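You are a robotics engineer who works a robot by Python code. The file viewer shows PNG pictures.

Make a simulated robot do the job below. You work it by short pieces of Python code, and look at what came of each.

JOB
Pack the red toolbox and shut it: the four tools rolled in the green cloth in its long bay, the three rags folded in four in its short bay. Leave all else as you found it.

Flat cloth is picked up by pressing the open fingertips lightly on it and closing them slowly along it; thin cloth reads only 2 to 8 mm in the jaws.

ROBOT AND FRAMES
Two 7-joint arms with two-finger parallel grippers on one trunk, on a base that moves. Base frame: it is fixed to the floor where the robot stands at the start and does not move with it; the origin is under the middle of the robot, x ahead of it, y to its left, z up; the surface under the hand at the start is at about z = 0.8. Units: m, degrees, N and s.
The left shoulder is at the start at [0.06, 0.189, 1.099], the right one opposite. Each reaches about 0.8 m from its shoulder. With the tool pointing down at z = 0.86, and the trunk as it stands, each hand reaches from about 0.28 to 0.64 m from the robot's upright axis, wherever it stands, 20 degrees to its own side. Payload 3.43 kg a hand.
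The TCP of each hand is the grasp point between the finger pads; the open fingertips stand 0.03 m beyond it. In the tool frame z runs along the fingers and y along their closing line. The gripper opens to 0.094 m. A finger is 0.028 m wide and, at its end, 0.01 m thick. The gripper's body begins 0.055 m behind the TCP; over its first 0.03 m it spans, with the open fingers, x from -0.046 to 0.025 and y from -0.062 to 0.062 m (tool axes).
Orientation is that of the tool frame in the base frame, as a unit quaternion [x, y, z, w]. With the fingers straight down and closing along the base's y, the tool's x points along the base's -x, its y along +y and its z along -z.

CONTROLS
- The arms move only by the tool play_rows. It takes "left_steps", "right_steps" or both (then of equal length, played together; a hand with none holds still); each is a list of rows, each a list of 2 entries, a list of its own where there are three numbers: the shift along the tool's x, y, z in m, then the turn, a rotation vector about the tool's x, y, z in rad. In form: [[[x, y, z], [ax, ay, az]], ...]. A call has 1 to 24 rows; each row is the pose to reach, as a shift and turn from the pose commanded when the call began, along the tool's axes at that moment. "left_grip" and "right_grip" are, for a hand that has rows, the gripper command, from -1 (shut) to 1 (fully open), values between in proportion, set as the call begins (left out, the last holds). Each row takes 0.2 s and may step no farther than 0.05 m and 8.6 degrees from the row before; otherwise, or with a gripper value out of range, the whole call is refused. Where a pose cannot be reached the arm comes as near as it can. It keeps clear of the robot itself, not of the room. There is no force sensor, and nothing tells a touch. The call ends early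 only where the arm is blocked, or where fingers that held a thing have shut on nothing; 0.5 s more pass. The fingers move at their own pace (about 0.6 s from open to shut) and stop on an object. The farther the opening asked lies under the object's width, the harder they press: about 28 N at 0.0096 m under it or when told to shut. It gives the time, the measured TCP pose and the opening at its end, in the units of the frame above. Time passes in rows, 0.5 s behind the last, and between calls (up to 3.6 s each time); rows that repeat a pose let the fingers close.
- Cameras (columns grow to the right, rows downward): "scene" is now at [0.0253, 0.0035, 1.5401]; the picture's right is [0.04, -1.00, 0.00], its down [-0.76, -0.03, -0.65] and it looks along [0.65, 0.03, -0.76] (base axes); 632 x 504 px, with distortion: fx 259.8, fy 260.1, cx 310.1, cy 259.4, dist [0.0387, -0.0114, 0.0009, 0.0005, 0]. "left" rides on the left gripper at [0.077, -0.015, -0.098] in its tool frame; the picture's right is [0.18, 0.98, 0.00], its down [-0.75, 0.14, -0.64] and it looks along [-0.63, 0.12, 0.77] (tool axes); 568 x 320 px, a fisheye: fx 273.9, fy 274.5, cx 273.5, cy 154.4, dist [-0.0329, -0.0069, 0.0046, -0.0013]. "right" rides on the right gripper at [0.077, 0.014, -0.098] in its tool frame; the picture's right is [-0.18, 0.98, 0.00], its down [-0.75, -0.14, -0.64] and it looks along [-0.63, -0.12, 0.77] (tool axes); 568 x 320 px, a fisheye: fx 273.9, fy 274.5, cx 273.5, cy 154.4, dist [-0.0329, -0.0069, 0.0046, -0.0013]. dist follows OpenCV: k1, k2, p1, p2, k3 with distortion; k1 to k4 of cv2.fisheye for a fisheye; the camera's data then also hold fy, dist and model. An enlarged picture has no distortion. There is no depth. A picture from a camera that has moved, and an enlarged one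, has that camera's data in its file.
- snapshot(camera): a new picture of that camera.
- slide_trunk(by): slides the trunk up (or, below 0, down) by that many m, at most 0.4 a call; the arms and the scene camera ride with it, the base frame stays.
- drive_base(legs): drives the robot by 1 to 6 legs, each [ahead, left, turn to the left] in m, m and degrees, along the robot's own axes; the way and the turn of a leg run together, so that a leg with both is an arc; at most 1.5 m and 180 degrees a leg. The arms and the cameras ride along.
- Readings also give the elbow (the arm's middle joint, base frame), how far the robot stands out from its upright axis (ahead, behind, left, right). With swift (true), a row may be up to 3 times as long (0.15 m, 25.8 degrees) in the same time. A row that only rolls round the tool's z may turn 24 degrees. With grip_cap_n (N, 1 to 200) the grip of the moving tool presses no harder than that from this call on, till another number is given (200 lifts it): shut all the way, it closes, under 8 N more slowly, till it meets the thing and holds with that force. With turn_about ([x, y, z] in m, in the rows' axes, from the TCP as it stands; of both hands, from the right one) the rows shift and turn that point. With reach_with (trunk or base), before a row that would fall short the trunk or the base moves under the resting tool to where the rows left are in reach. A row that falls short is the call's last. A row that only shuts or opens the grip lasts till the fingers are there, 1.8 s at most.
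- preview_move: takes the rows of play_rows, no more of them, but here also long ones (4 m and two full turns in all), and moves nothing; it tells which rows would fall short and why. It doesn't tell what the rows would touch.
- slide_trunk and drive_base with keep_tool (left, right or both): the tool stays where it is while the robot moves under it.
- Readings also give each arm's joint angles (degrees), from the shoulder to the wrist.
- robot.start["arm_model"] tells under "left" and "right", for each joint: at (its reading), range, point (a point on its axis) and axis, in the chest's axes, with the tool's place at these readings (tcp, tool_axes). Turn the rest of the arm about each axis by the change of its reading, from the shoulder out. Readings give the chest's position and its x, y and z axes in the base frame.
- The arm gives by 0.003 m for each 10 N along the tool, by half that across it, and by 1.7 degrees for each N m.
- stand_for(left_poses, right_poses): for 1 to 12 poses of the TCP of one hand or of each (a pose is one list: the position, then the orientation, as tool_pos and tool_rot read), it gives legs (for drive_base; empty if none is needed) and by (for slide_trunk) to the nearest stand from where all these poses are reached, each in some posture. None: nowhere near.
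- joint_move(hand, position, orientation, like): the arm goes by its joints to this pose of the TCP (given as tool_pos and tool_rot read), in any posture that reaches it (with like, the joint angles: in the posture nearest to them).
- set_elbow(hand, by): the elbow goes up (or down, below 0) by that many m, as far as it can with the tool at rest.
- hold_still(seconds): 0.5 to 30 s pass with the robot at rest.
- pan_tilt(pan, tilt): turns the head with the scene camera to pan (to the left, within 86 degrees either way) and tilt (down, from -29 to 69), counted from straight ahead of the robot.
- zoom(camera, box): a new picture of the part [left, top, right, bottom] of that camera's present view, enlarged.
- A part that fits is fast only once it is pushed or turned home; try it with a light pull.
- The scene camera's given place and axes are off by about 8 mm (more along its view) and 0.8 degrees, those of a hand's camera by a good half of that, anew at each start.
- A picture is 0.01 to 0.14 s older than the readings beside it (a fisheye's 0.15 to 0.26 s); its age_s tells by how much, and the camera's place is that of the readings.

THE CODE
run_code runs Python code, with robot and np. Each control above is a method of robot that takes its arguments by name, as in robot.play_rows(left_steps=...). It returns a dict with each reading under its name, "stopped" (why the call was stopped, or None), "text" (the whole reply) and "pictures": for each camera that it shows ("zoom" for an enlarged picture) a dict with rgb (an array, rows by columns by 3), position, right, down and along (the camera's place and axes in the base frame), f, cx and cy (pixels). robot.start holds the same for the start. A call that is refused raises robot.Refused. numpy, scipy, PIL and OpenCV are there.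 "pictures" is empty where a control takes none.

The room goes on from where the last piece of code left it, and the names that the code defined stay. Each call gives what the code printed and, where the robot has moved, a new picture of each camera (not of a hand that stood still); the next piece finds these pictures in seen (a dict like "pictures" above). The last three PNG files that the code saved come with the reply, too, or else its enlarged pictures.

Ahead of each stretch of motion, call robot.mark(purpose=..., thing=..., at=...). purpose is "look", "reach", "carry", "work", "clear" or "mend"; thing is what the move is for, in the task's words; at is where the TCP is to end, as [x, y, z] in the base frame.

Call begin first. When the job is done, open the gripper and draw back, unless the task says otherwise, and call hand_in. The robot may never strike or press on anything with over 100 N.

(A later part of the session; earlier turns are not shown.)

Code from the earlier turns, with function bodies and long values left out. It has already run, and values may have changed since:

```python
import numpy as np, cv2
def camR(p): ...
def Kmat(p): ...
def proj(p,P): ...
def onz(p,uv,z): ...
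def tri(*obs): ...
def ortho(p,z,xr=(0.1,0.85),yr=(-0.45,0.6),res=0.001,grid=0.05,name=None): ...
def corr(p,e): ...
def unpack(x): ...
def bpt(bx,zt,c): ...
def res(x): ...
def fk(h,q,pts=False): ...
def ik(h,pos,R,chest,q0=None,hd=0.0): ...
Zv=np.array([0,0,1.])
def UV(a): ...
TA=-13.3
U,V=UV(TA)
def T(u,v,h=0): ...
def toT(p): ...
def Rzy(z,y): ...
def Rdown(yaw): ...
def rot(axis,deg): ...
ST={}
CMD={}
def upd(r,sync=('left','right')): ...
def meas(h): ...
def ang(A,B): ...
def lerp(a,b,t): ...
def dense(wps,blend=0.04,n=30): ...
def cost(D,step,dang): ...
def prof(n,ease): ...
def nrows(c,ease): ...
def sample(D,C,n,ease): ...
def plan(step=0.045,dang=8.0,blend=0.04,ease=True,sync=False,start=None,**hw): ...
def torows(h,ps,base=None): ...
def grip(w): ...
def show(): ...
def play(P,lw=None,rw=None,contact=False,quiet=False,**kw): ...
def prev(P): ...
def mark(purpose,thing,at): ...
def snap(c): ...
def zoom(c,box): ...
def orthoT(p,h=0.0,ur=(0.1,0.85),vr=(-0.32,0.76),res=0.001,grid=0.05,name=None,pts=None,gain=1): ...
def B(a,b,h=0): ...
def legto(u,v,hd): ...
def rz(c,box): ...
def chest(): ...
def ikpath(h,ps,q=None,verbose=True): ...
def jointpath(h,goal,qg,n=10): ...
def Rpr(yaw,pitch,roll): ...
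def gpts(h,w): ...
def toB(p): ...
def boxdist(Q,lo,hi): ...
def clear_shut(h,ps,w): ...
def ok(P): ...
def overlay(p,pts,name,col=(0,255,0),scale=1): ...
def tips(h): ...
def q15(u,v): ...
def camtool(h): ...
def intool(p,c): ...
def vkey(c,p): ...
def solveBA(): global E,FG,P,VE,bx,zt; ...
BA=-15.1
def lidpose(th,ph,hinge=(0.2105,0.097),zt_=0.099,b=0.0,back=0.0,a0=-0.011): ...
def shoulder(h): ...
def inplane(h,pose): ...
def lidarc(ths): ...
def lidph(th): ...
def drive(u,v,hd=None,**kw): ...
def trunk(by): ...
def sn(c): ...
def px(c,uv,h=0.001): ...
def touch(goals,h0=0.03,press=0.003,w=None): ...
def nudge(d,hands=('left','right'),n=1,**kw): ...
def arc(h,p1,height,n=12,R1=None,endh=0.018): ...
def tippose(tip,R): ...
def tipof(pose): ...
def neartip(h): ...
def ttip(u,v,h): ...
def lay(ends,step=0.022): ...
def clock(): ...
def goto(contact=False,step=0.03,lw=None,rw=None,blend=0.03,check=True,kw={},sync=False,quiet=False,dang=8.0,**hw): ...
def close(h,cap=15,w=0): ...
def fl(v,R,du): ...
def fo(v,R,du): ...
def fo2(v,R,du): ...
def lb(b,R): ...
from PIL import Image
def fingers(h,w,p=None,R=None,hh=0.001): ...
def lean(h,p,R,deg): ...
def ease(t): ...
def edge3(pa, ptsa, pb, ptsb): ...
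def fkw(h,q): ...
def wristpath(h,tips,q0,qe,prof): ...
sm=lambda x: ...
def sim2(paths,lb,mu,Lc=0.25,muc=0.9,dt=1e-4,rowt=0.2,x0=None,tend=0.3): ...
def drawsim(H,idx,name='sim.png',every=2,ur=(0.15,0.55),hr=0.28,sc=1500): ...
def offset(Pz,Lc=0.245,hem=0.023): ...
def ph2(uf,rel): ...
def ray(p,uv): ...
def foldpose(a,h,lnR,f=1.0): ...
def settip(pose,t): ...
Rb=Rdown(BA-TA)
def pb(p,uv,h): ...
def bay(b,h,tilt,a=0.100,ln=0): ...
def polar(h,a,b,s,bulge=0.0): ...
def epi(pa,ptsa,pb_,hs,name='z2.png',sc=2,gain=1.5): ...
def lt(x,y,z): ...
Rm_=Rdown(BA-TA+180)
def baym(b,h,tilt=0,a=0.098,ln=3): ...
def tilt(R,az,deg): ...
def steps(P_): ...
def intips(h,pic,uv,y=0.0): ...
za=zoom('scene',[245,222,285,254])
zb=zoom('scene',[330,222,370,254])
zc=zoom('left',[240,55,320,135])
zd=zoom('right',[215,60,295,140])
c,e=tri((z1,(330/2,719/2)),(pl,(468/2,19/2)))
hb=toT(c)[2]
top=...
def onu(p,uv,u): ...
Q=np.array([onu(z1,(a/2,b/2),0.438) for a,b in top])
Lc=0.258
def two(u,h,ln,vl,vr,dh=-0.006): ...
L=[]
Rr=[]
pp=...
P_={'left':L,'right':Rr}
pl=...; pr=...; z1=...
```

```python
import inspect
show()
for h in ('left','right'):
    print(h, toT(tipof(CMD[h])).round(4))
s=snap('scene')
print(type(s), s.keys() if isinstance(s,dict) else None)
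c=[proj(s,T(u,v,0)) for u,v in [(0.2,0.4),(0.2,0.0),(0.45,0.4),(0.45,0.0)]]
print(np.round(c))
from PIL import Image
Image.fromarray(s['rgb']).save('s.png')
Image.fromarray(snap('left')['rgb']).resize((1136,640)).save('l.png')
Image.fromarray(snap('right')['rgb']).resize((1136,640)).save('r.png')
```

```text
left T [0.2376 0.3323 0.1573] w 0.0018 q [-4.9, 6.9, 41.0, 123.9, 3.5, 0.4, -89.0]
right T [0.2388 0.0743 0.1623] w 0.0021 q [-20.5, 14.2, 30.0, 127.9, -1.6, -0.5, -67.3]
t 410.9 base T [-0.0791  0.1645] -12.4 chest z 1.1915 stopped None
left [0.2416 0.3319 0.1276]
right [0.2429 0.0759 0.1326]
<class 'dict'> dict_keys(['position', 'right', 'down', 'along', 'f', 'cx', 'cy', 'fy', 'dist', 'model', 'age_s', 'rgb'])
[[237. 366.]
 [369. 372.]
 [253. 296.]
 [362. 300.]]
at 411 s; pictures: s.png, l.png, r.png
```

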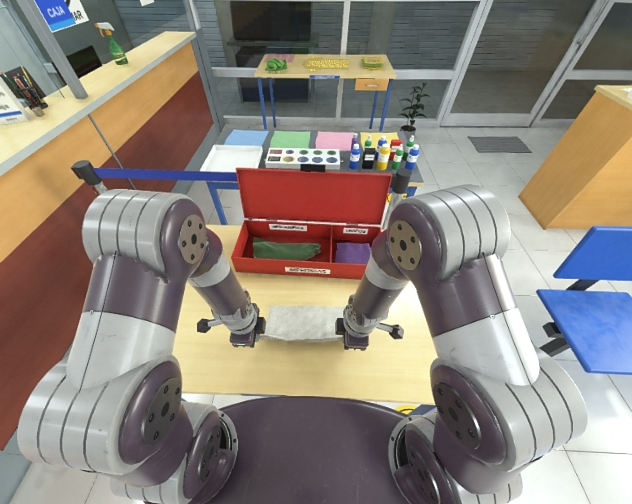

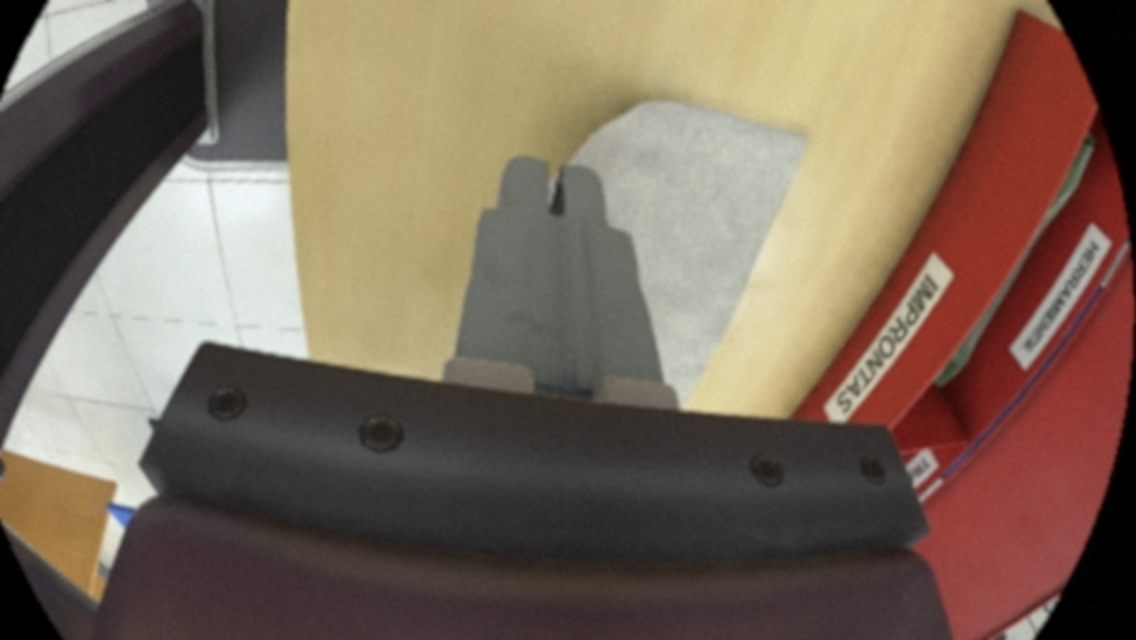

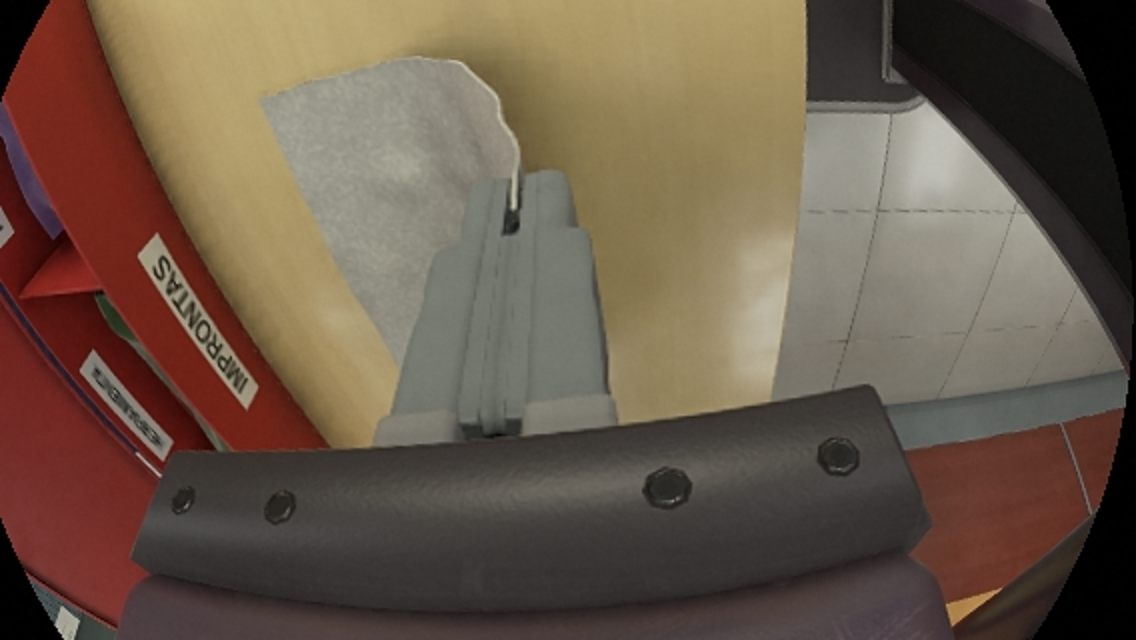

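```python
pl=snap('left'); pr=snap('right')
print(px(pl,(805/2,135/2),0.002).round(4), px(pr,(260/2,101/2),0.002).round(4))
z=zoom('scene',[230,285,380,375]); Image.fromarray(z['rgb']).save('z.png')
print(z['rgb'].shape)
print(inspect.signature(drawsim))
# sim: phase 1 as done (approx) + phase 2
def resample(pts,n):
    return pts
try:
    print(type(hist))
except Exception as e: print(e)
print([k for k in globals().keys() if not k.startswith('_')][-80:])
```

```text
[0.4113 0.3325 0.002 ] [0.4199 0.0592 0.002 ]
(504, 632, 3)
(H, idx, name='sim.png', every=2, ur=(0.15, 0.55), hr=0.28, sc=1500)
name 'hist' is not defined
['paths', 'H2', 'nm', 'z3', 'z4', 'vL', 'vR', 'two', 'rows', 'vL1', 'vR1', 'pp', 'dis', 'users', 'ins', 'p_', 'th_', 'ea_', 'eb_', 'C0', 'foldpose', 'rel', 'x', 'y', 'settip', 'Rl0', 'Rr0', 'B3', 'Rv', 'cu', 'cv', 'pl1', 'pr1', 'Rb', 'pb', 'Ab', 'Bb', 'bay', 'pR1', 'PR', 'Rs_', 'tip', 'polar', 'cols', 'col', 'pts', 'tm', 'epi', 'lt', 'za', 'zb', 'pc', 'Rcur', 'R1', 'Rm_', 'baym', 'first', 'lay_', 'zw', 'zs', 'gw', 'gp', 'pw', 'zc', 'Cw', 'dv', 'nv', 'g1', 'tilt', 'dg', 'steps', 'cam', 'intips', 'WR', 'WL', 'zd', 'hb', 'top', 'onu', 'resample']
at 411 s; pictures: z.png
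```

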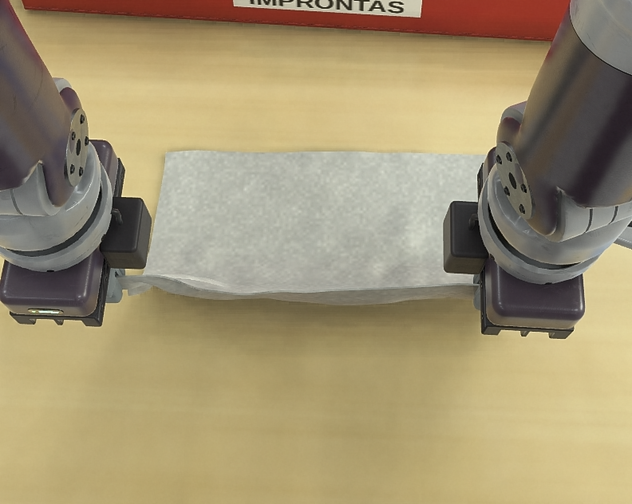

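```python
pur=np.array([(-0.163,0.117),(-0.146,0.114),(-0.125,0.107),(-0.102,0.094),(-0.082,0.077),(-0.062,0.057),(-0.045,0.038),(-0.033,0.022),(-0.027,0.012),(-0.025,0.008)])
def scaled(k,aend,start):
    q=np.c_[-0.136+(pur[:,0]+0.134)*k, pur[:,1]*k]
    q[:,0]+=np.linspace(0,1,len(q))*(aend-q[-1,0]); q[-1,1]=0.008; q[-2,1]=0.0125
    q[:3]+=np.outer([1,0.6,0.25],np.array(start)-q[0])
    return q
qR=scaled(1.117,-0.012,(-0.177,0.1326)); qL=scaled(1.063,-0.018,(-0.170,0.1276))
print(qR.round(3)); print(qL.round(3))
def x0_(q,Lc,n):
    # curve: tip -> quarter ellipse -> free end at a=0
    from scipy.optimize import brentq
    def cur(r):
        t=np.linspace(0,1,200)[:,None]; p0=q; p1=np.array([q[0]+0.004,q[1]*r]); p2=np.array([q[0]+q[1]*0.0+0.02+q[1]*r,0]); p3=np.array([q[0]+0.11,0])
        c=(1-t)**3*p0+3*(1-t)**2*t*p1+3*(1-t)*t*t*p2+t**3*p3
        return np.vstack([c,np.c_[np.linspace(p3[0],0,50)[1:],np.zeros(49)]])
    Lf=lambda r: np.linalg.norm(np.diff(cur(r),axis=0),axis=1).sum()-Lc
    try: r=brentq(Lf,0,0.7)
    except Exception as e: r=0; print('len',Lf(0),Lf(0.7))
    c=cur(r); s=np.r_[0,np.cumsum(np.linalg.norm(np.diff(c,axis=0),axis=1))]; ss=np.linspace(0,s[-1],42)
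    return np.tile(np.interp(ss,s,c[:,0]),(n,1)),np.tile(np.interp(ss,s,c[:,1]),(n,1))
for nm_,q_,Lc_,hem_ in (('pur',pur,0.245,0.023),('R',qR,0.260,0.012),('L',qL,0.254,0.018)):
    lbs=np.array([0.015,0.02,0.028,0.015,0.02,0.028]); mus=np.array([0.3,0.3,0.3,0.6,0.6,0.6])
    Hh=sim2([np.vstack([q_[:1],q_[:1],q_])]*6,lbs,mus,Lc=Lc_,x0=x0_(q_[0],Lc_,6))
    print(nm_,'free end',Hh[-1,:,-1].real.round(3),'offset',[round(offset(Hh[-1,i],Lc_,hem_),3) for i in range(6)],'crease',Hh[-1].real.min(1).round(3))
```

```text
[[-0.177  0.133]
 [-0.154  0.128]
 [-0.128  0.12 ]
 [-0.1    0.105]
 [-0.077  0.086]
 [-0.054  0.064]
 [-0.035  0.042]
 [-0.021  0.025]
 [-0.014  0.012]
 [-0.012  0.008]]
[[-0.17   0.128]
 [-0.15   0.123]
 [-0.127  0.115]
 [-0.101  0.1  ]
 [-0.08   0.082]
 [-0.058  0.061]
 [-0.04   0.04 ]
 [-0.027  0.023]
 [-0.02   0.012]
 [-0.018  0.008]]
pur free end [-0.001 -0.001 -0.    -0.    -0.    -0.   ] offset [np.float64(0.001), np.float64(0.001), np.float64(0.002), np.float64(0.001), np.float64(0.001), np.float64(0.002)] crease [-0.13  -0.128 -0.125 -0.129 -0.128 -0.125]
R free end [-0.007 -0.007 -0.005 -0.001 -0.001 -0.001] offset [np.float64(0.009), np.float64(0.009), np.float64(0.007), np.float64(0.003), np.float64(0.003), np.float64(0.004)] crease [-0.134 -0.131 -0.128 -0.131 -0.129 -0.126]
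L free end [-0.003 -0.003 -0.002 -0.001 -0.001 -0.   ] offset [np.float64(0.005), np.float64(0.005), np.float64(0.005), np.float64(0.002), np.float64(0.002), np.float64(0.004)] crease [-0.132 -0.13  -0.127 -0.13  -0.128 -0.126]
at 411 s; pictures: none, as the robot has not moved
```

```python
n=len(qR); lns=np.linspace(8,-15,n)
PL=[];PR=[]
for i in range(1,n):
    f=i/(n-1)
    a=T(0.4113+qL[i,0],0.332+0.004*f,qL[i,1]); b=T(0.4199+qR[i,0],0.076-0.002*f,qR[i,1])
    PL.append(tippose(a,lean('left',a,Rdown(-90),lns[i]))); PR.append(tippose(b,lean('right',b,Rdown(90),lns[i])))
P={'left':PL,'right':PR}
steps(P); 
print([round(np.linalg.norm(tipof(a)-tipof(b)),4) for a,b in zip(PL,PR)])
if ok(P):
    mark('work','white rag',PR[-1][0])
    r=play(P,contact=True)
    z=zoom('scene',[230,270,380,360]); Image.fromarray(z['rgb']).save('z.png')
```

```text
left 9 max turn 2.6 max step 0.031
right 9 max turn 2.9 max step 0.033
[np.float64(0.2568), np.float64(0.2575), np.float64(0.2583), np.float64(0.259), np.float64(0.2597), np.float64(0.2604), np.float64(0.2611), np.float64(0.2617), np.float64(0.2624)]
err {'left': ([-0.0005, -0.0, 0.0018], np.float64(0.58)), 'right': ([-0.0, 0.0013, 0.0003], np.float64(0.36))}
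left T [0.4006 0.3355 0.0388] w 0.0018 q [-2.9, 61.5, 20.1, 66.5, 0.1, 46.3, -88.0]
right T [0.4151 0.0771 0.0373] w 0.0021 q [-12.7, 69.8, 9.5, 64.9, -0.2, 50.9, -76.8]
t 413.3 base T [-0.0791  0.1645] -12.4 chest z 1.1913 stopped None
at 413 s; pictures: scene, right, left, z.png
```

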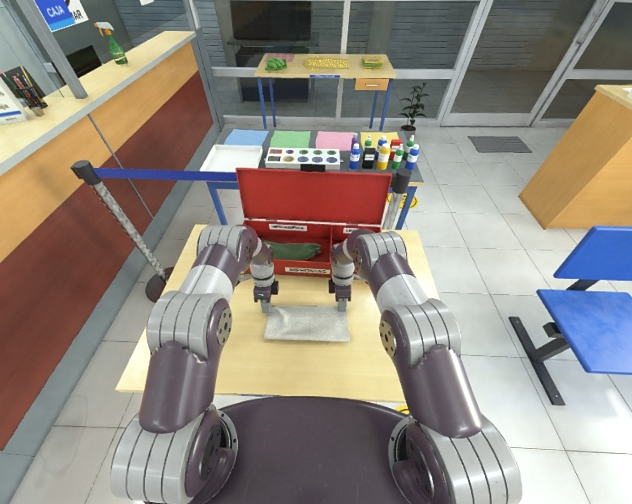

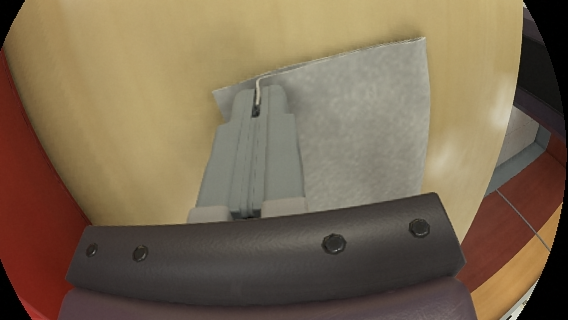

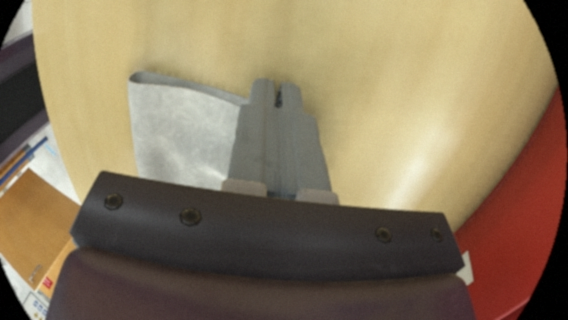

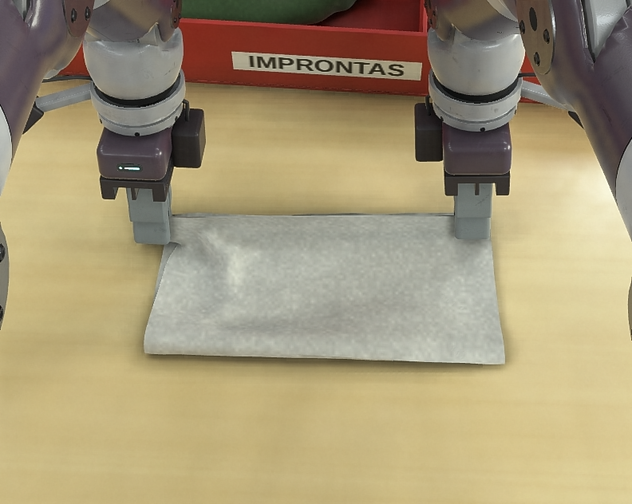

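```python
seq=[(0.002,0),(0.006,0),(0.015,0),(0.029,0),(0.042,0.004),(0.05,0.022),(0.046,0.05)]
P={h:[(CMD[h][0]+U*a+Zv*z_,CMD[h][1]) for a,z_ in seq] for h in ('left','right')}
print(toT(P['right'][-2][0]),toT(P['left'][-2][0]))
if ok(P):
    mark('clear','white rag',P['right'][-1][0])
    r=play(P,lw=0.024,rw=0.024,contact=True)
    z=zoom('scene',[230,270,380,360]); Image.fromarray(z['rgb']).save('z.png')
```

```text
[0.4655 0.0758 0.059 ] [0.4511 0.3357 0.059 ]
left hand would fall short: row 6, 7 (row 6: joint 3, 6 at its end (1 is at the shoulder); short by 0.011 m and 1.0 degrees; the last pose is in reach with the trunk moved by 0.1 m; with reach_with the robot looks for a place from which the rows are in reach)
right hand would fall short: row 4, 5, 6, 7 (row 4: joint 6 at its end (1 is at the shoulder); short by 0.008 m and 0.0 degrees; no clear posture reaches the last pose from here; it does with the base 0.1 m ahead and 0.0 to the left; it does with the tool turned by [-3.0, -15.0, 1.0] degrees about the base axes; with reach_with the robot looks for a place from which the rows are in reach)
at 413 s; pictures: scene
```

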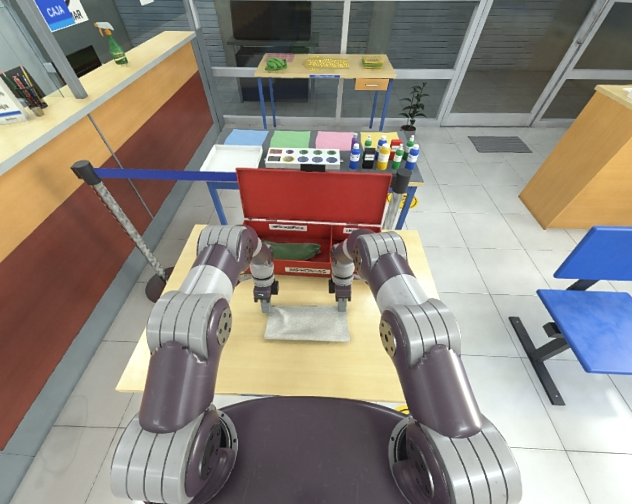

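```python
seq=[(0.002,0,-15),(0.007,0,-14),(0.017,0,-12),(0.031,0.001,-9),(0.045,0.005,-6),(0.053,0.022,-2),(0.048,0.05,2)]
t0={h:tipof(CMD[h]) for h in CMD}
P={h:[tippose(t0[h]+U*a+Zv*z_,lean(h,t0[h],Rdown(-90 if h=='left' else 90),l_)) for a,z_,l_ in seq] for h in ('left','right')}
steps(P)
if ok(P):
    mark('clear','white rag',P['right'][-1][0])
    r=play(P,lw=0.024,rw=0.024,contact=True)
    z=zoom('scene',[230,270,380,360]); Image.fromarray(z['rgb']).save('z.png')
```

```text
left 7 max turn 4.0 max step 0.029
right 7 max turn 4.0 max step 0.029
err {'left': ([0.0003, 0.0002, 0.0007], np.float64(0.3)), 'right': ([0.0001, 0.0013, -0.0008], np.float64(0.36))}
left T [0.4406 0.3363 0.0887] w 0.0239 q [-2.6, 48.1, 24.4, 75.3, 0.0, 29.7, -88.2]
right T [0.4546 0.075  0.0872] w 0.0239 q [-11.4, 56.0, 13.8, 75.4, 0.0, 32.9, -78.2]
t 415.5 base T [-0.0791  0.1645] -12.4 chest z 1.1912 stopped None
at 415 s; pictures: scene, right, left, z.png
```

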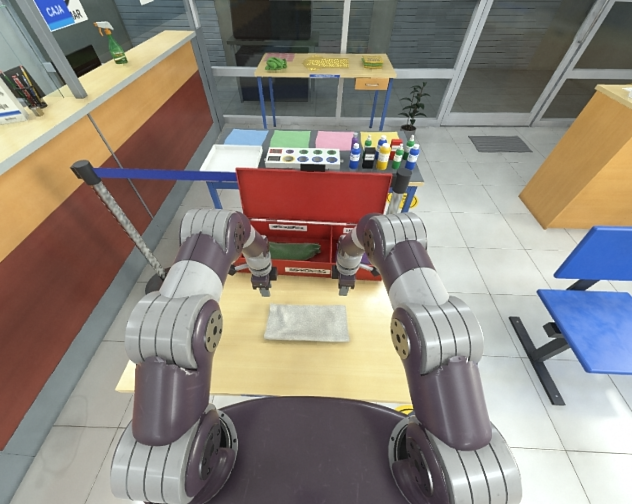

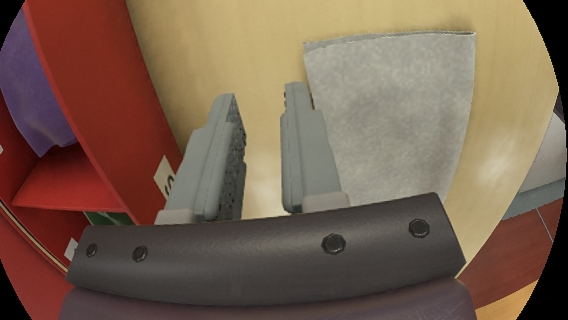

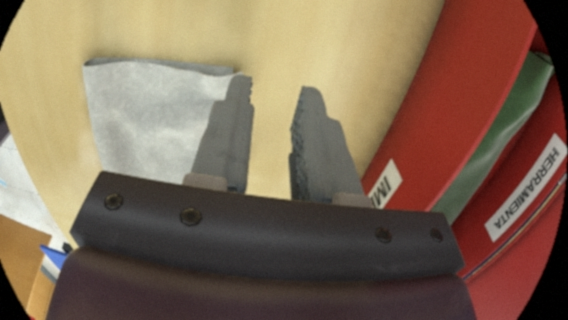

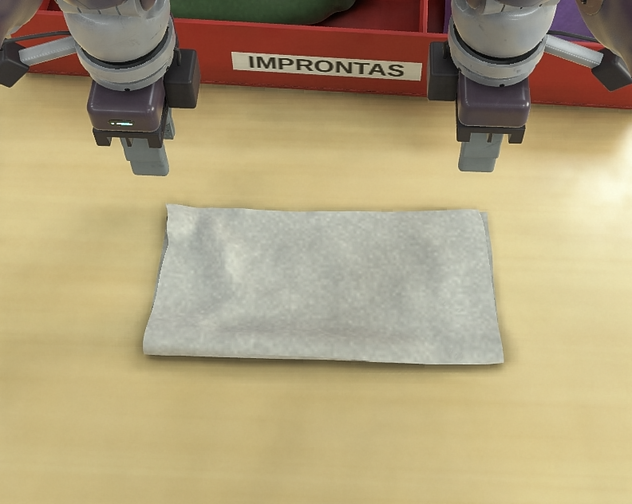

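```python
cs=[px(z,uv,0.004) for uv in [(167,207),(485,211),(504,363),(144,353)]]
print(np.round(cs,4)); cen=np.mean(cs,0); print(cen.round(4))
pr=snap('right'); pl=snap('left')
print(px(pr,(303,43),0.003).round(4),px(pr,(476,32),0.004).round(4),px(pl,(84,63),0.005).round(4))
orthoT(z,0.004,(0.24,0.46),(0.03,0.37),0.0004,0.02,'o.png')
```

```text
[[0.4173 0.331  0.004 ]
 [0.4251 0.0615 0.004 ]
 [0.2925 0.0526 0.004 ]
 [0.2884 0.3304 0.004 ]]
[0.3558 0.1939 0.004 ]
[0.4302 0.0595 0.003 ] [0.2939 0.054  0.004 ] [0.2901 0.3287 0.005 ]
at 415 s; pictures: o.png
```

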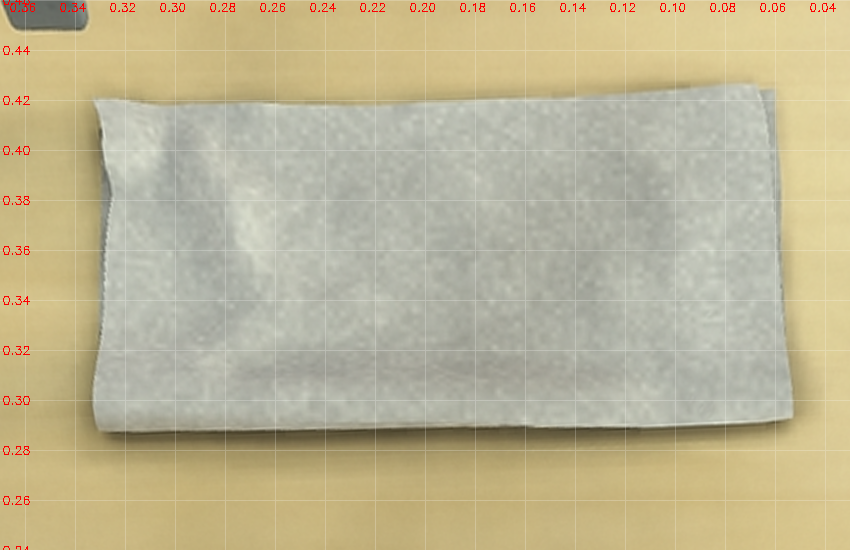

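```python
Rg=Rdown(1.3); 
pL=T(0.27,0.45,0.22)
P=plan(step=0.03,dang=8.0,blend=0.03,right=[(T(0.40,0.135,0.095),Rdown(45)),(T(0.355,0.1935,0.062),Rg)],left=[(pL,lean('left',pL,Rdown(-90),10))])
steps(P)
if ok(P):
    mark('reach','white rag',T(0.355,0.1935,0.027))
    r=play(P,rw=0.094)
    pr=snap('right'); orthoT(pr,0.004,(0.24,0.46),(0.03,0.37),0.0004,0.02,'o.png')
```

```text
right 13 max turn 7.5 max step 0.014
left 13 max turn 0.7 max step 0.021
err {'right': ([-0.0005, 0.0013, -0.0005], np.float64(0.4)), 'left': ([0.0006, 0.0015, 0.0004], np.float64(0.26))}
left T [0.2703 0.4516 0.2204] w 0.0239 q [18.1, 2.5, 32.8, 119.7, 0.6, 14.9, -109.2]
right T [0.3542 0.1946 0.0615] w 0.0941 q [-29.9, 52.2, 20.1, 82.7, -0.1, 25.3, 29.2]
t 418.8 base T [-0.0791  0.1645] -12.4 chest z 1.1915 stopped None
at 419 s; pictures: scene, right, left, o.png
```

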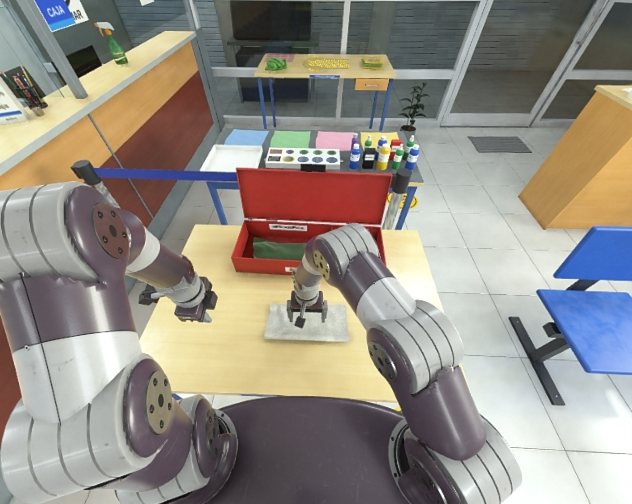

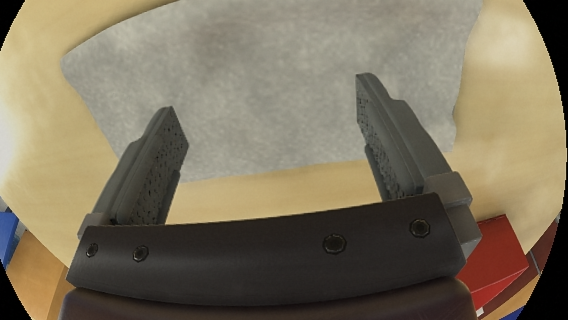

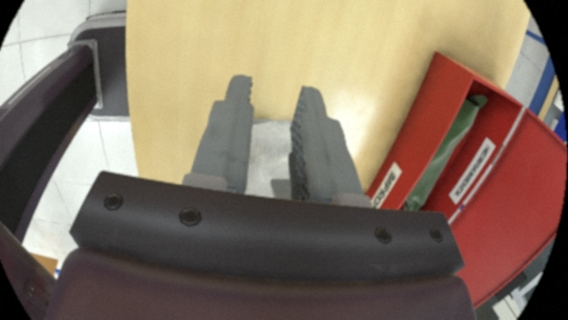

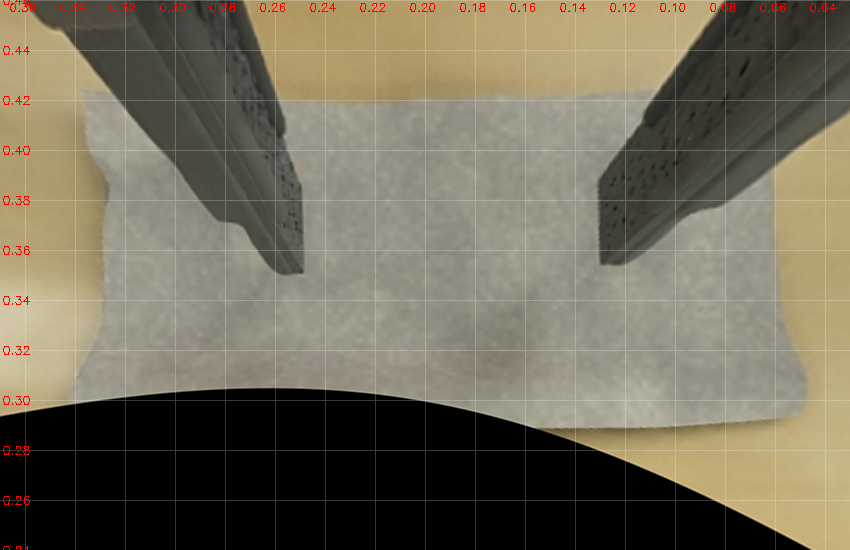

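```python
mark('reach','white rag',T(0.356,0.193,0.027))
r=play({'right':[(T(0.3555,0.193,0.045),Rg),(T(0.356,0.193,0.033),Rg),(T(0.356,0.193,0.027),Rg)]},contact=True)
mark('work','white rag',T(0.356,0.193,0.027))
r=nudge([0,0,0],hands=('right',),rw=0.0,grip_cap_n=7.5)
z=zoom('scene',[240,280,370,360]); Image.fromarray(z['rgb']).save('z.png')
```

```text
err {'right': ([-0.0003, -0.0, 0.0031], np.float64(0.31))}
left T [0.2693 0.4512 0.2206] w 0.0239 q [18.1, 2.6, 32.8, 119.6, 0.5, 14.9, -109.0]
right T [0.3558 0.1929 0.0301] w 0.0941 q [-29.5, 57.1, 20.8, 79.3, 0.0, 22.5, 28.7]
t 419.7 base T [-0.0791  0.1645] -12.4 chest z 1.1916 stopped None
err {'right': ([0.0004, 0.0008, 0.003], np.float64(0.26))}
left T [0.2698 0.4511 0.2204] w 0.0239 q [18.0, 2.5, 32.8, 119.7, 0.5, 14.9, -108.9]
right T [0.3563 0.1939 0.03  ] w 0.0239 q [-29.6, 57.0, 20.8, 79.2, -0.1, 22.6, 29.2]
t 425.2 base T [-0.0791  0.1645] -12.4 chest z 1.1913 stopped None
at 425 s; pictures: scene, right, z.png
```

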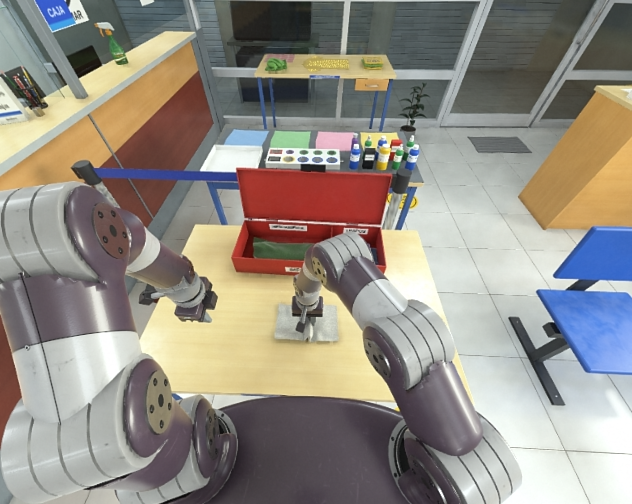

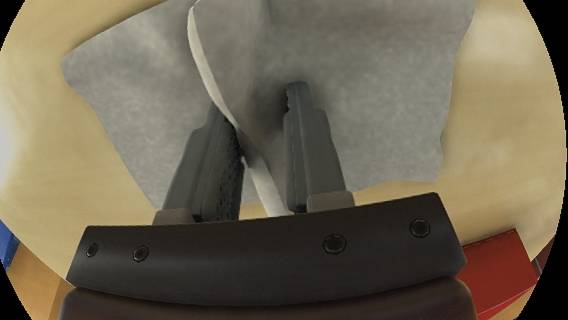

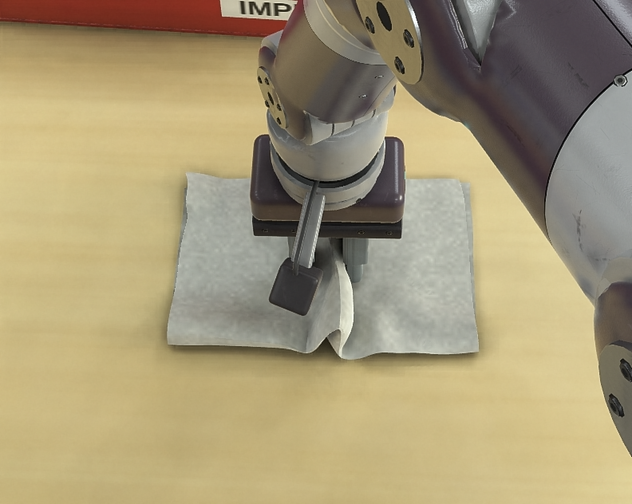

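```python
a=zoom('right',[140,0,400,220]); Image.fromarray(a['rgb']).resize((1136,int(1136*a['rgb'].shape[0]/a['rgb'].shape[1]))).save('a.png')
b=zoom('scene',[285,305,335,350]); Image.fromarray(b['rgb']).save('b.png')
c=zoom('left',[200,60,360,220]); Image.fromarray(c['rgb']).save('c.png')
```

```text
at 425 s; pictures: a.png, b.png, c.png
```

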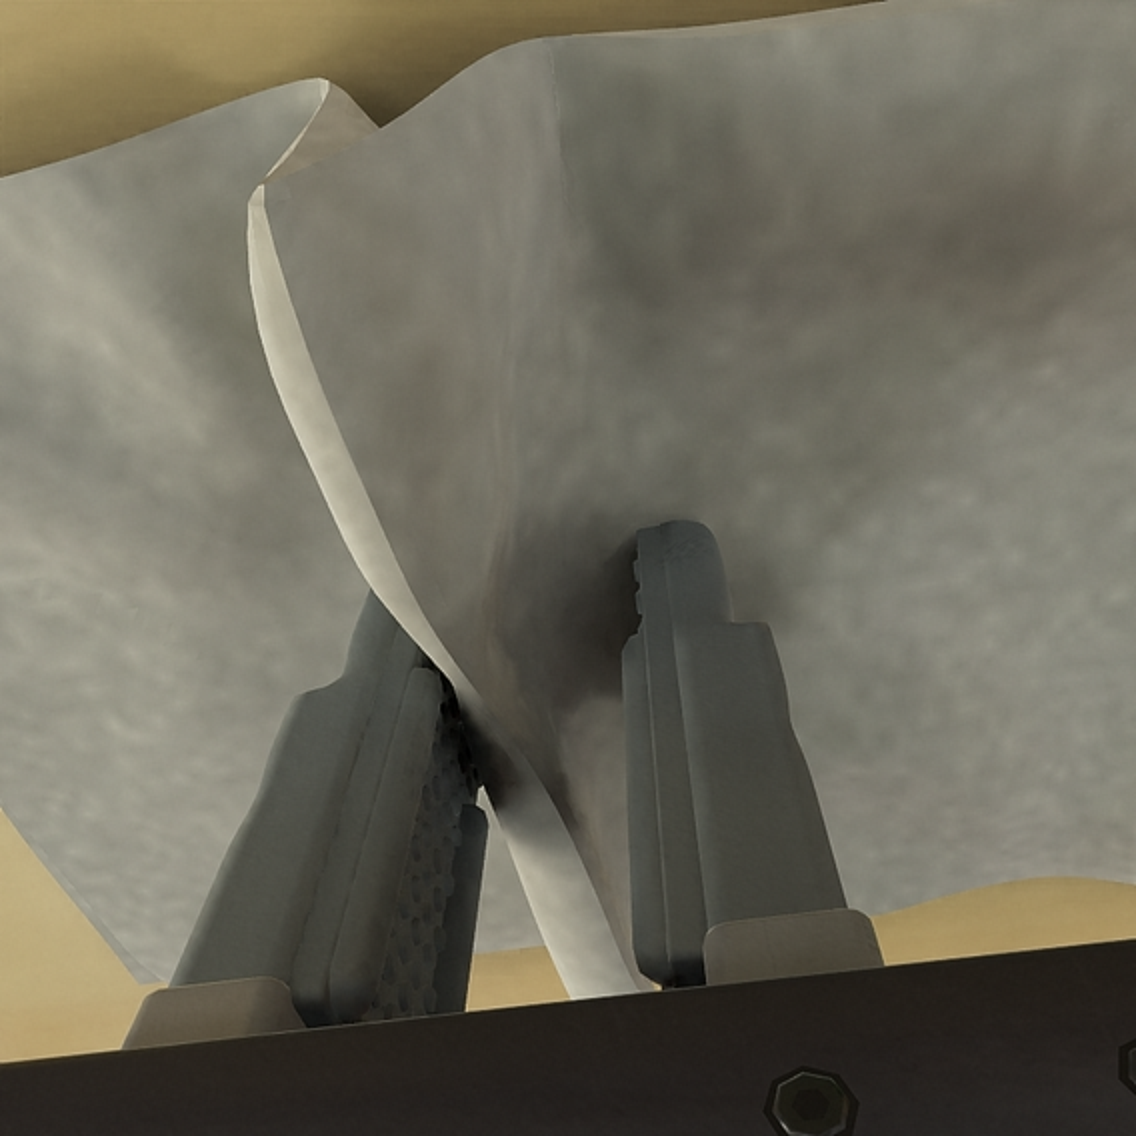

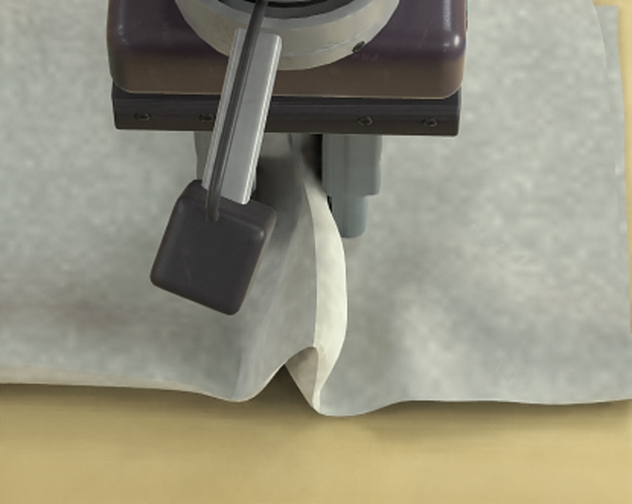

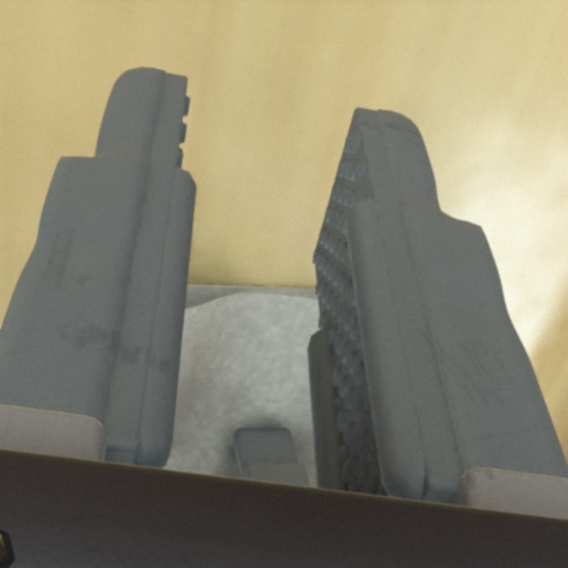

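```python
r=nudge([0,0,0],hands=('right',),rw=0.0,grip_cap_n=20)
w=meas('right'); print(w)
a=zoom('right',[140,0,400,220]); Image.fromarray(a['rgb']).save('a.png')
print({k:v for k,v in ST.items() if 'open' in k})
```

```text
err {'right': ([0.0007, 0.0009, 0.0031], np.float64(0.4))}
left T [0.27   0.4511 0.2202] w 0.0239 q [18.0, 2.5, 32.8, 119.7, 0.4, 15.0, -108.9]
right T [0.3565 0.194  0.0301] w 0.0071 q [-29.6, 57.0, 20.8, 79.2, 0.1, 22.5, 28.7]
t 426.0 base T [-0.0791  0.1645] -12.4 chest z 1.1913 stopped None
(array([0.3916, 0.1068, 0.8364]), array([[-0.9788,  0.2048,  0.0062],
       [ 0.2048,  0.9788,  0.0014],
       [-0.0058,  0.0026, -1.    ]]))
{}
at 426 s; pictures: scene, right, a.png
```

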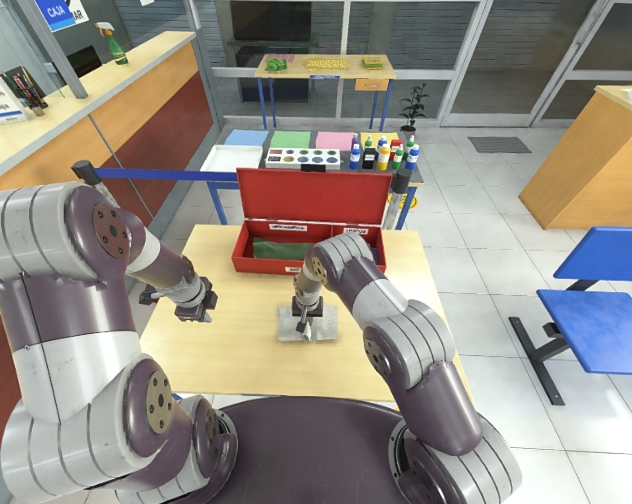

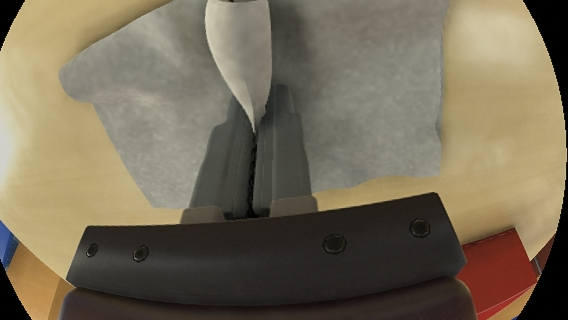

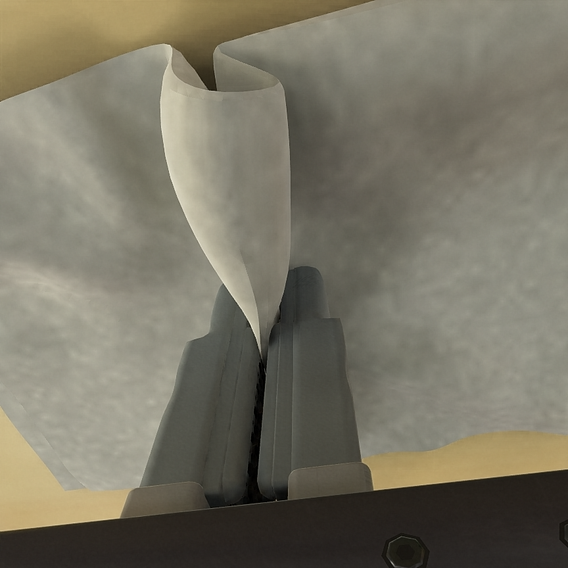

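```python
CMD['right']=(CMD['right'][0],Rg)
P=plan(step=0.03,blend=0.05,right=[(T(0.356,0.193,0.165),Rg),(T(0.385,0.10,0.255),Rdown(-0.7))])
steps(P); print(np.round([toT(p[0]) for p in P['right']],3))
if ok(P):
    mark('carry','white rag',B(0.1,-0.16,0.07))
    r=play(P)
    s=snap('scene'); c=proj(s,T(0.385,0.10,0.18)); print(c)
    z=zoom('scene',[c[0]-55,c[1]-45,c[0]+55,c[1]+45]); Image.fromarray(z['rgb']).save('z.png')
```

```text
right 10 max turn 0.5 max step 0.03
[[0.356 0.193 0.045]
 [0.356 0.193 0.075]
 [0.356 0.193 0.105]
 [0.356 0.192 0.135]
 [0.359 0.183 0.163]
 [0.364 0.168 0.188]
 [0.37  0.147 0.209]
 [0.377 0.126 0.23 ]
 [0.382 0.109 0.246]
 [0.385 0.1   0.255]]
err {'right': ([-0.0008, -0.0006, 0.0004], np.float64(0.23))}
left T [0.27   0.4507 0.2203] w 0.0239 q [18.0, 2.5, 32.8, 119.7, 0.5, 14.9, -109.0]
right T [0.3844 0.0992 0.2554] w 0.0067 q [-16.5, 27.1, 13.7, 93.3, -0.1, 45.7, 17.9]
t 428.8 base T [-0.0791  0.1645] -12.4 chest z 1.1913 stopped None
[338.8421 285.9475]
at 430 s; pictures: scene, right, z.png
```

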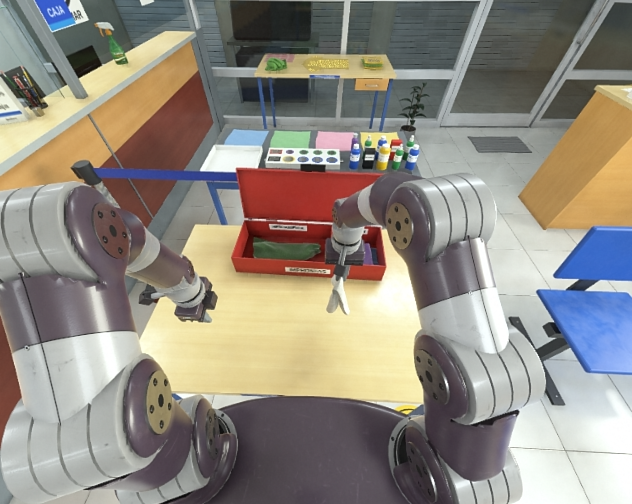

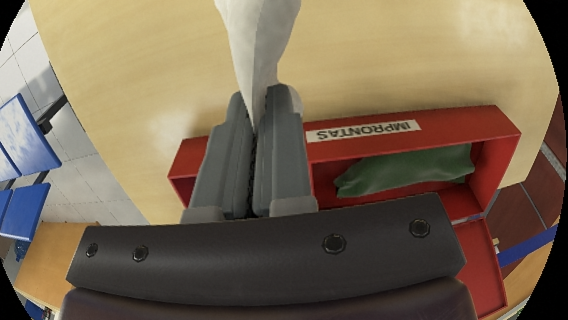

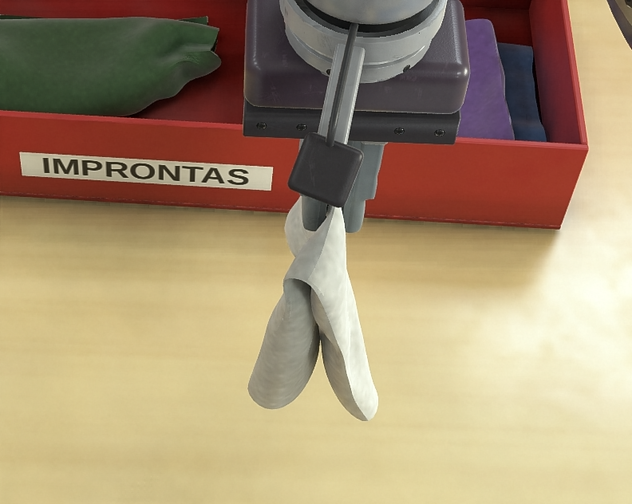

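```python
pl=snap('left'); 
for hh in (0.225,0.11):
    for u_ in (0.32,0.385,0.45):
        print(hh,u_,proj(pl,T(u_,0.10,hh)).round())
Image.fromarray(pl['rgb']).resize((1136,640)).save('l.png')
z3=zoom('scene',[320,280,360,320]); Image.fromarray(z3['rgb']).save('z3.png')
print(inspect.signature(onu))
for uv in [(270,408),(366,420)]:
    d=ray(z,uv); print(d)
```

```text
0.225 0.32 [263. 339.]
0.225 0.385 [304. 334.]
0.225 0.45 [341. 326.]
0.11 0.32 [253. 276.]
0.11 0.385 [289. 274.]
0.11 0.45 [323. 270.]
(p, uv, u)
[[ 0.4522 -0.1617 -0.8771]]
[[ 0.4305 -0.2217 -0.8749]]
at 430 s; pictures: l.png, z3.png
```

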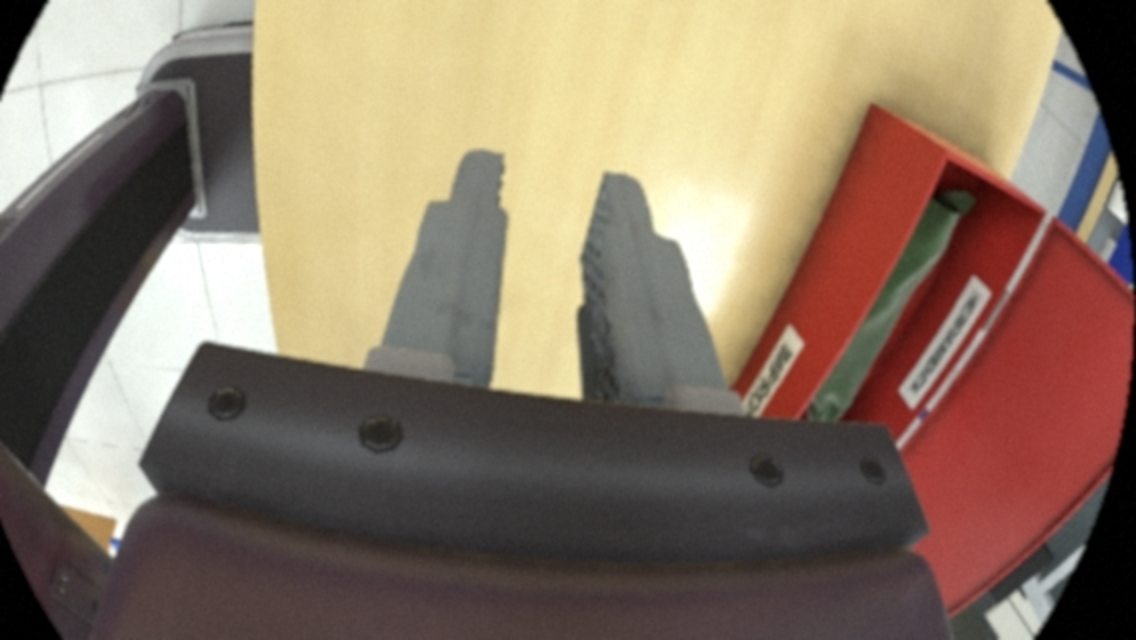

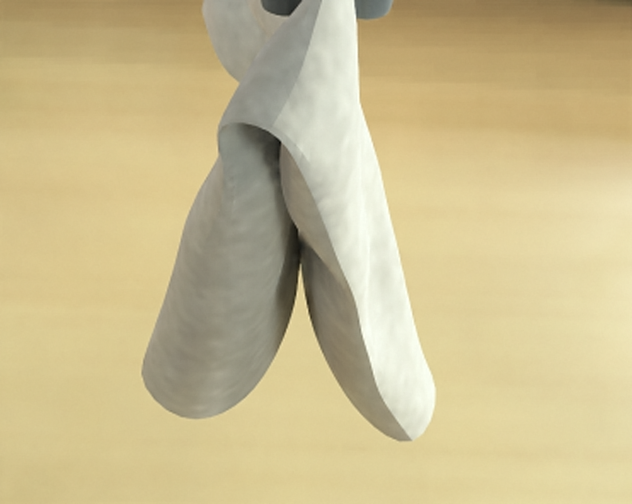

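```python
for uv in [(143,375),(195,417),(260,380),(408,440),(435,400),(340,380),(245,125)]:
    print(uv,[np.round(onu(z3,uv,u_),3) for u_ in (0.325,0.34)])
print(Rb.round(3), Rdown(BA-TA).round(3), Rm_.round(3))
print(toB(T(0.385+0.227,0.10-0.075,0.225)))
```

```text
(143, 375) [array([0.325, 0.135, 0.143]), array([0.34 , 0.134, 0.116])]
(195, 417) [array([0.325, 0.122, 0.124]), array([0.34 , 0.12 , 0.096])]
(260, 380) [array([0.325, 0.108, 0.143]), array([0.34 , 0.106, 0.116])]
(408, 440) [array([0.325, 0.071, 0.117]), array([0.34 , 0.067, 0.089])]
(435, 400) [array([0.325, 0.067, 0.136]), array([0.34 , 0.063, 0.109])]
(340, 380) [array([0.325, 0.09 , 0.144]), array([0.34 , 0.087, 0.117])]
(245, 125) [array([0.325, 0.119, 0.249]), array([0.34 , 0.117, 0.226])]
[[-0.965  0.261 -0.   ]
 [ 0.261  0.965 -0.   ]
 [ 0.     0.    -1.   ]] [[-0.965  0.261 -0.   ]
 [ 0.261  0.965 -0.   ]
 [ 0.     0.    -1.   ]] [[ 0.965 -0.261 -0.   ]
 [-0.261 -0.965 -0.   ]
 [ 0.     0.    -1.   ]]
[ 0.0709 -0.1735  0.225 ]
at 430 s; pictures: none, as the robot has not moved
```

```python
mark('carry','white rag',B(0.1,-0.16,0.07))
r=drive(0.148,0.09,-13.5)
print(toB(tipof(meas('right'))), toB(tipof(CMD['right'])))
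s=snap('scene'); c=proj(s,B(0.1,-0.186,0.08)); print(c)
z=zoom('scene',[c[0]-60,c[1]-55,c[0]+60,c[1]+45]); Image.fromarray(z['rgb']).save('z.png')
```

```text
leg [ 0.227 -0.076 -1.1  ] stopped None
left T [0.5063 0.3688 0.2199] w 0.0239 q [18.0, 2.5, 32.8, 119.7, 0.4, 15.0, -108.9]
right T [0.6147 0.0156 0.2545] w 0.0067 q [-16.6, 27.2, 13.6, 93.3, -0.2, 45.7, 18.1]
t 432.0 base T [0.1468 0.0879] -13.5 chest z 1.1915 stopped None
[ 0.0739 -0.1828  0.2245] [ 0.0739 -0.1828  0.2245]
[337.4165 296.218 ]
at 433 s; pictures: scene, right, left, z.png
```

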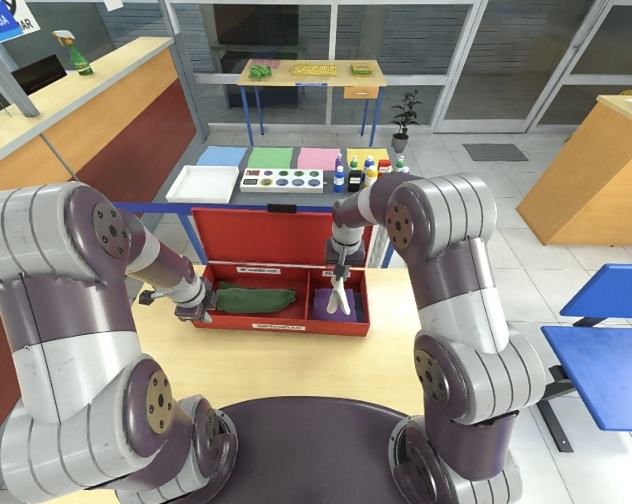

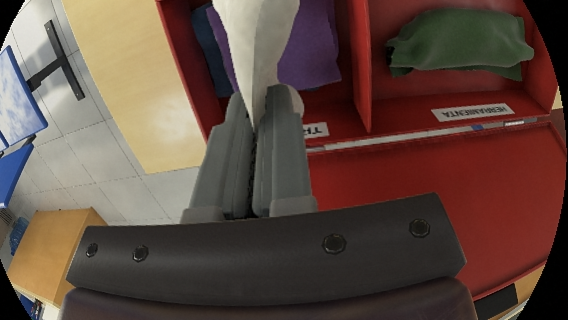

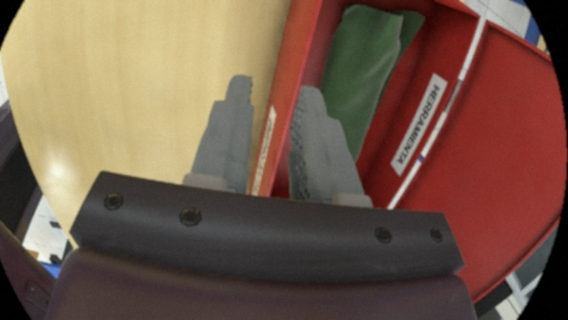

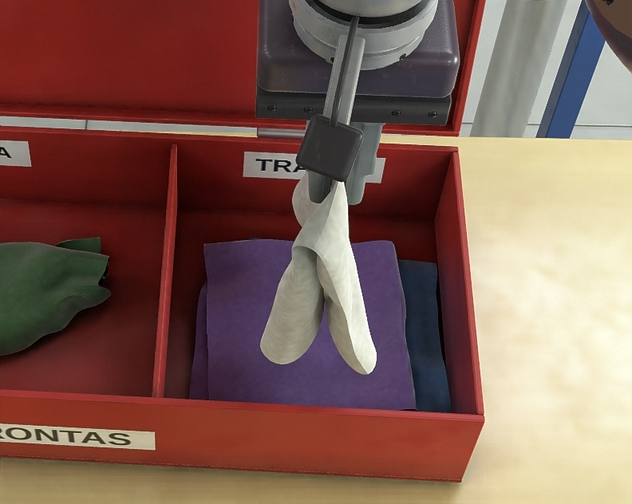

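```python
for nm_,uv,hh in [('FR',(484,416),0.094),('BR',(458,149),0.094),('divF',(158,398),0.092),('divB',(174,146),0.092),('pur far left',(204,244),0.03),('pur far right',(393,241),0.022),('pur crease near',(414,408),0.018),('blue far right',(436,263),0.009)]:
    print(nm_,np.round(pb(z,uv,hh),4))
pr=snap('right')
a=zoom('right',[150,0,400,170]); Image.fromarray(a['rgb']).resize((1000,int(1000*a['rgb'].shape[0]/a['rgb'].shape[1]))).save('a.png')
b=zoom('left',[250,130,420,320]); Image.fromarray(b['rgb']).save('b.png')
```

```text
FR [ 0.0015 -0.2828  0.094 ]
BR [ 0.2032 -0.2829  0.094 ]
divF [ 0.003  -0.0871  0.092 ]
divB [ 0.1959 -0.0851  0.092 ]
pur far left [ 0.1565 -0.1088  0.03  ]
pur far right [ 0.1723 -0.2453  0.022 ]
pur crease near [ 0.043  -0.2537  0.018 ]
blue far right [ 0.1637 -0.2776  0.009 ]
at 434 s; pictures: a.png, b.png
```

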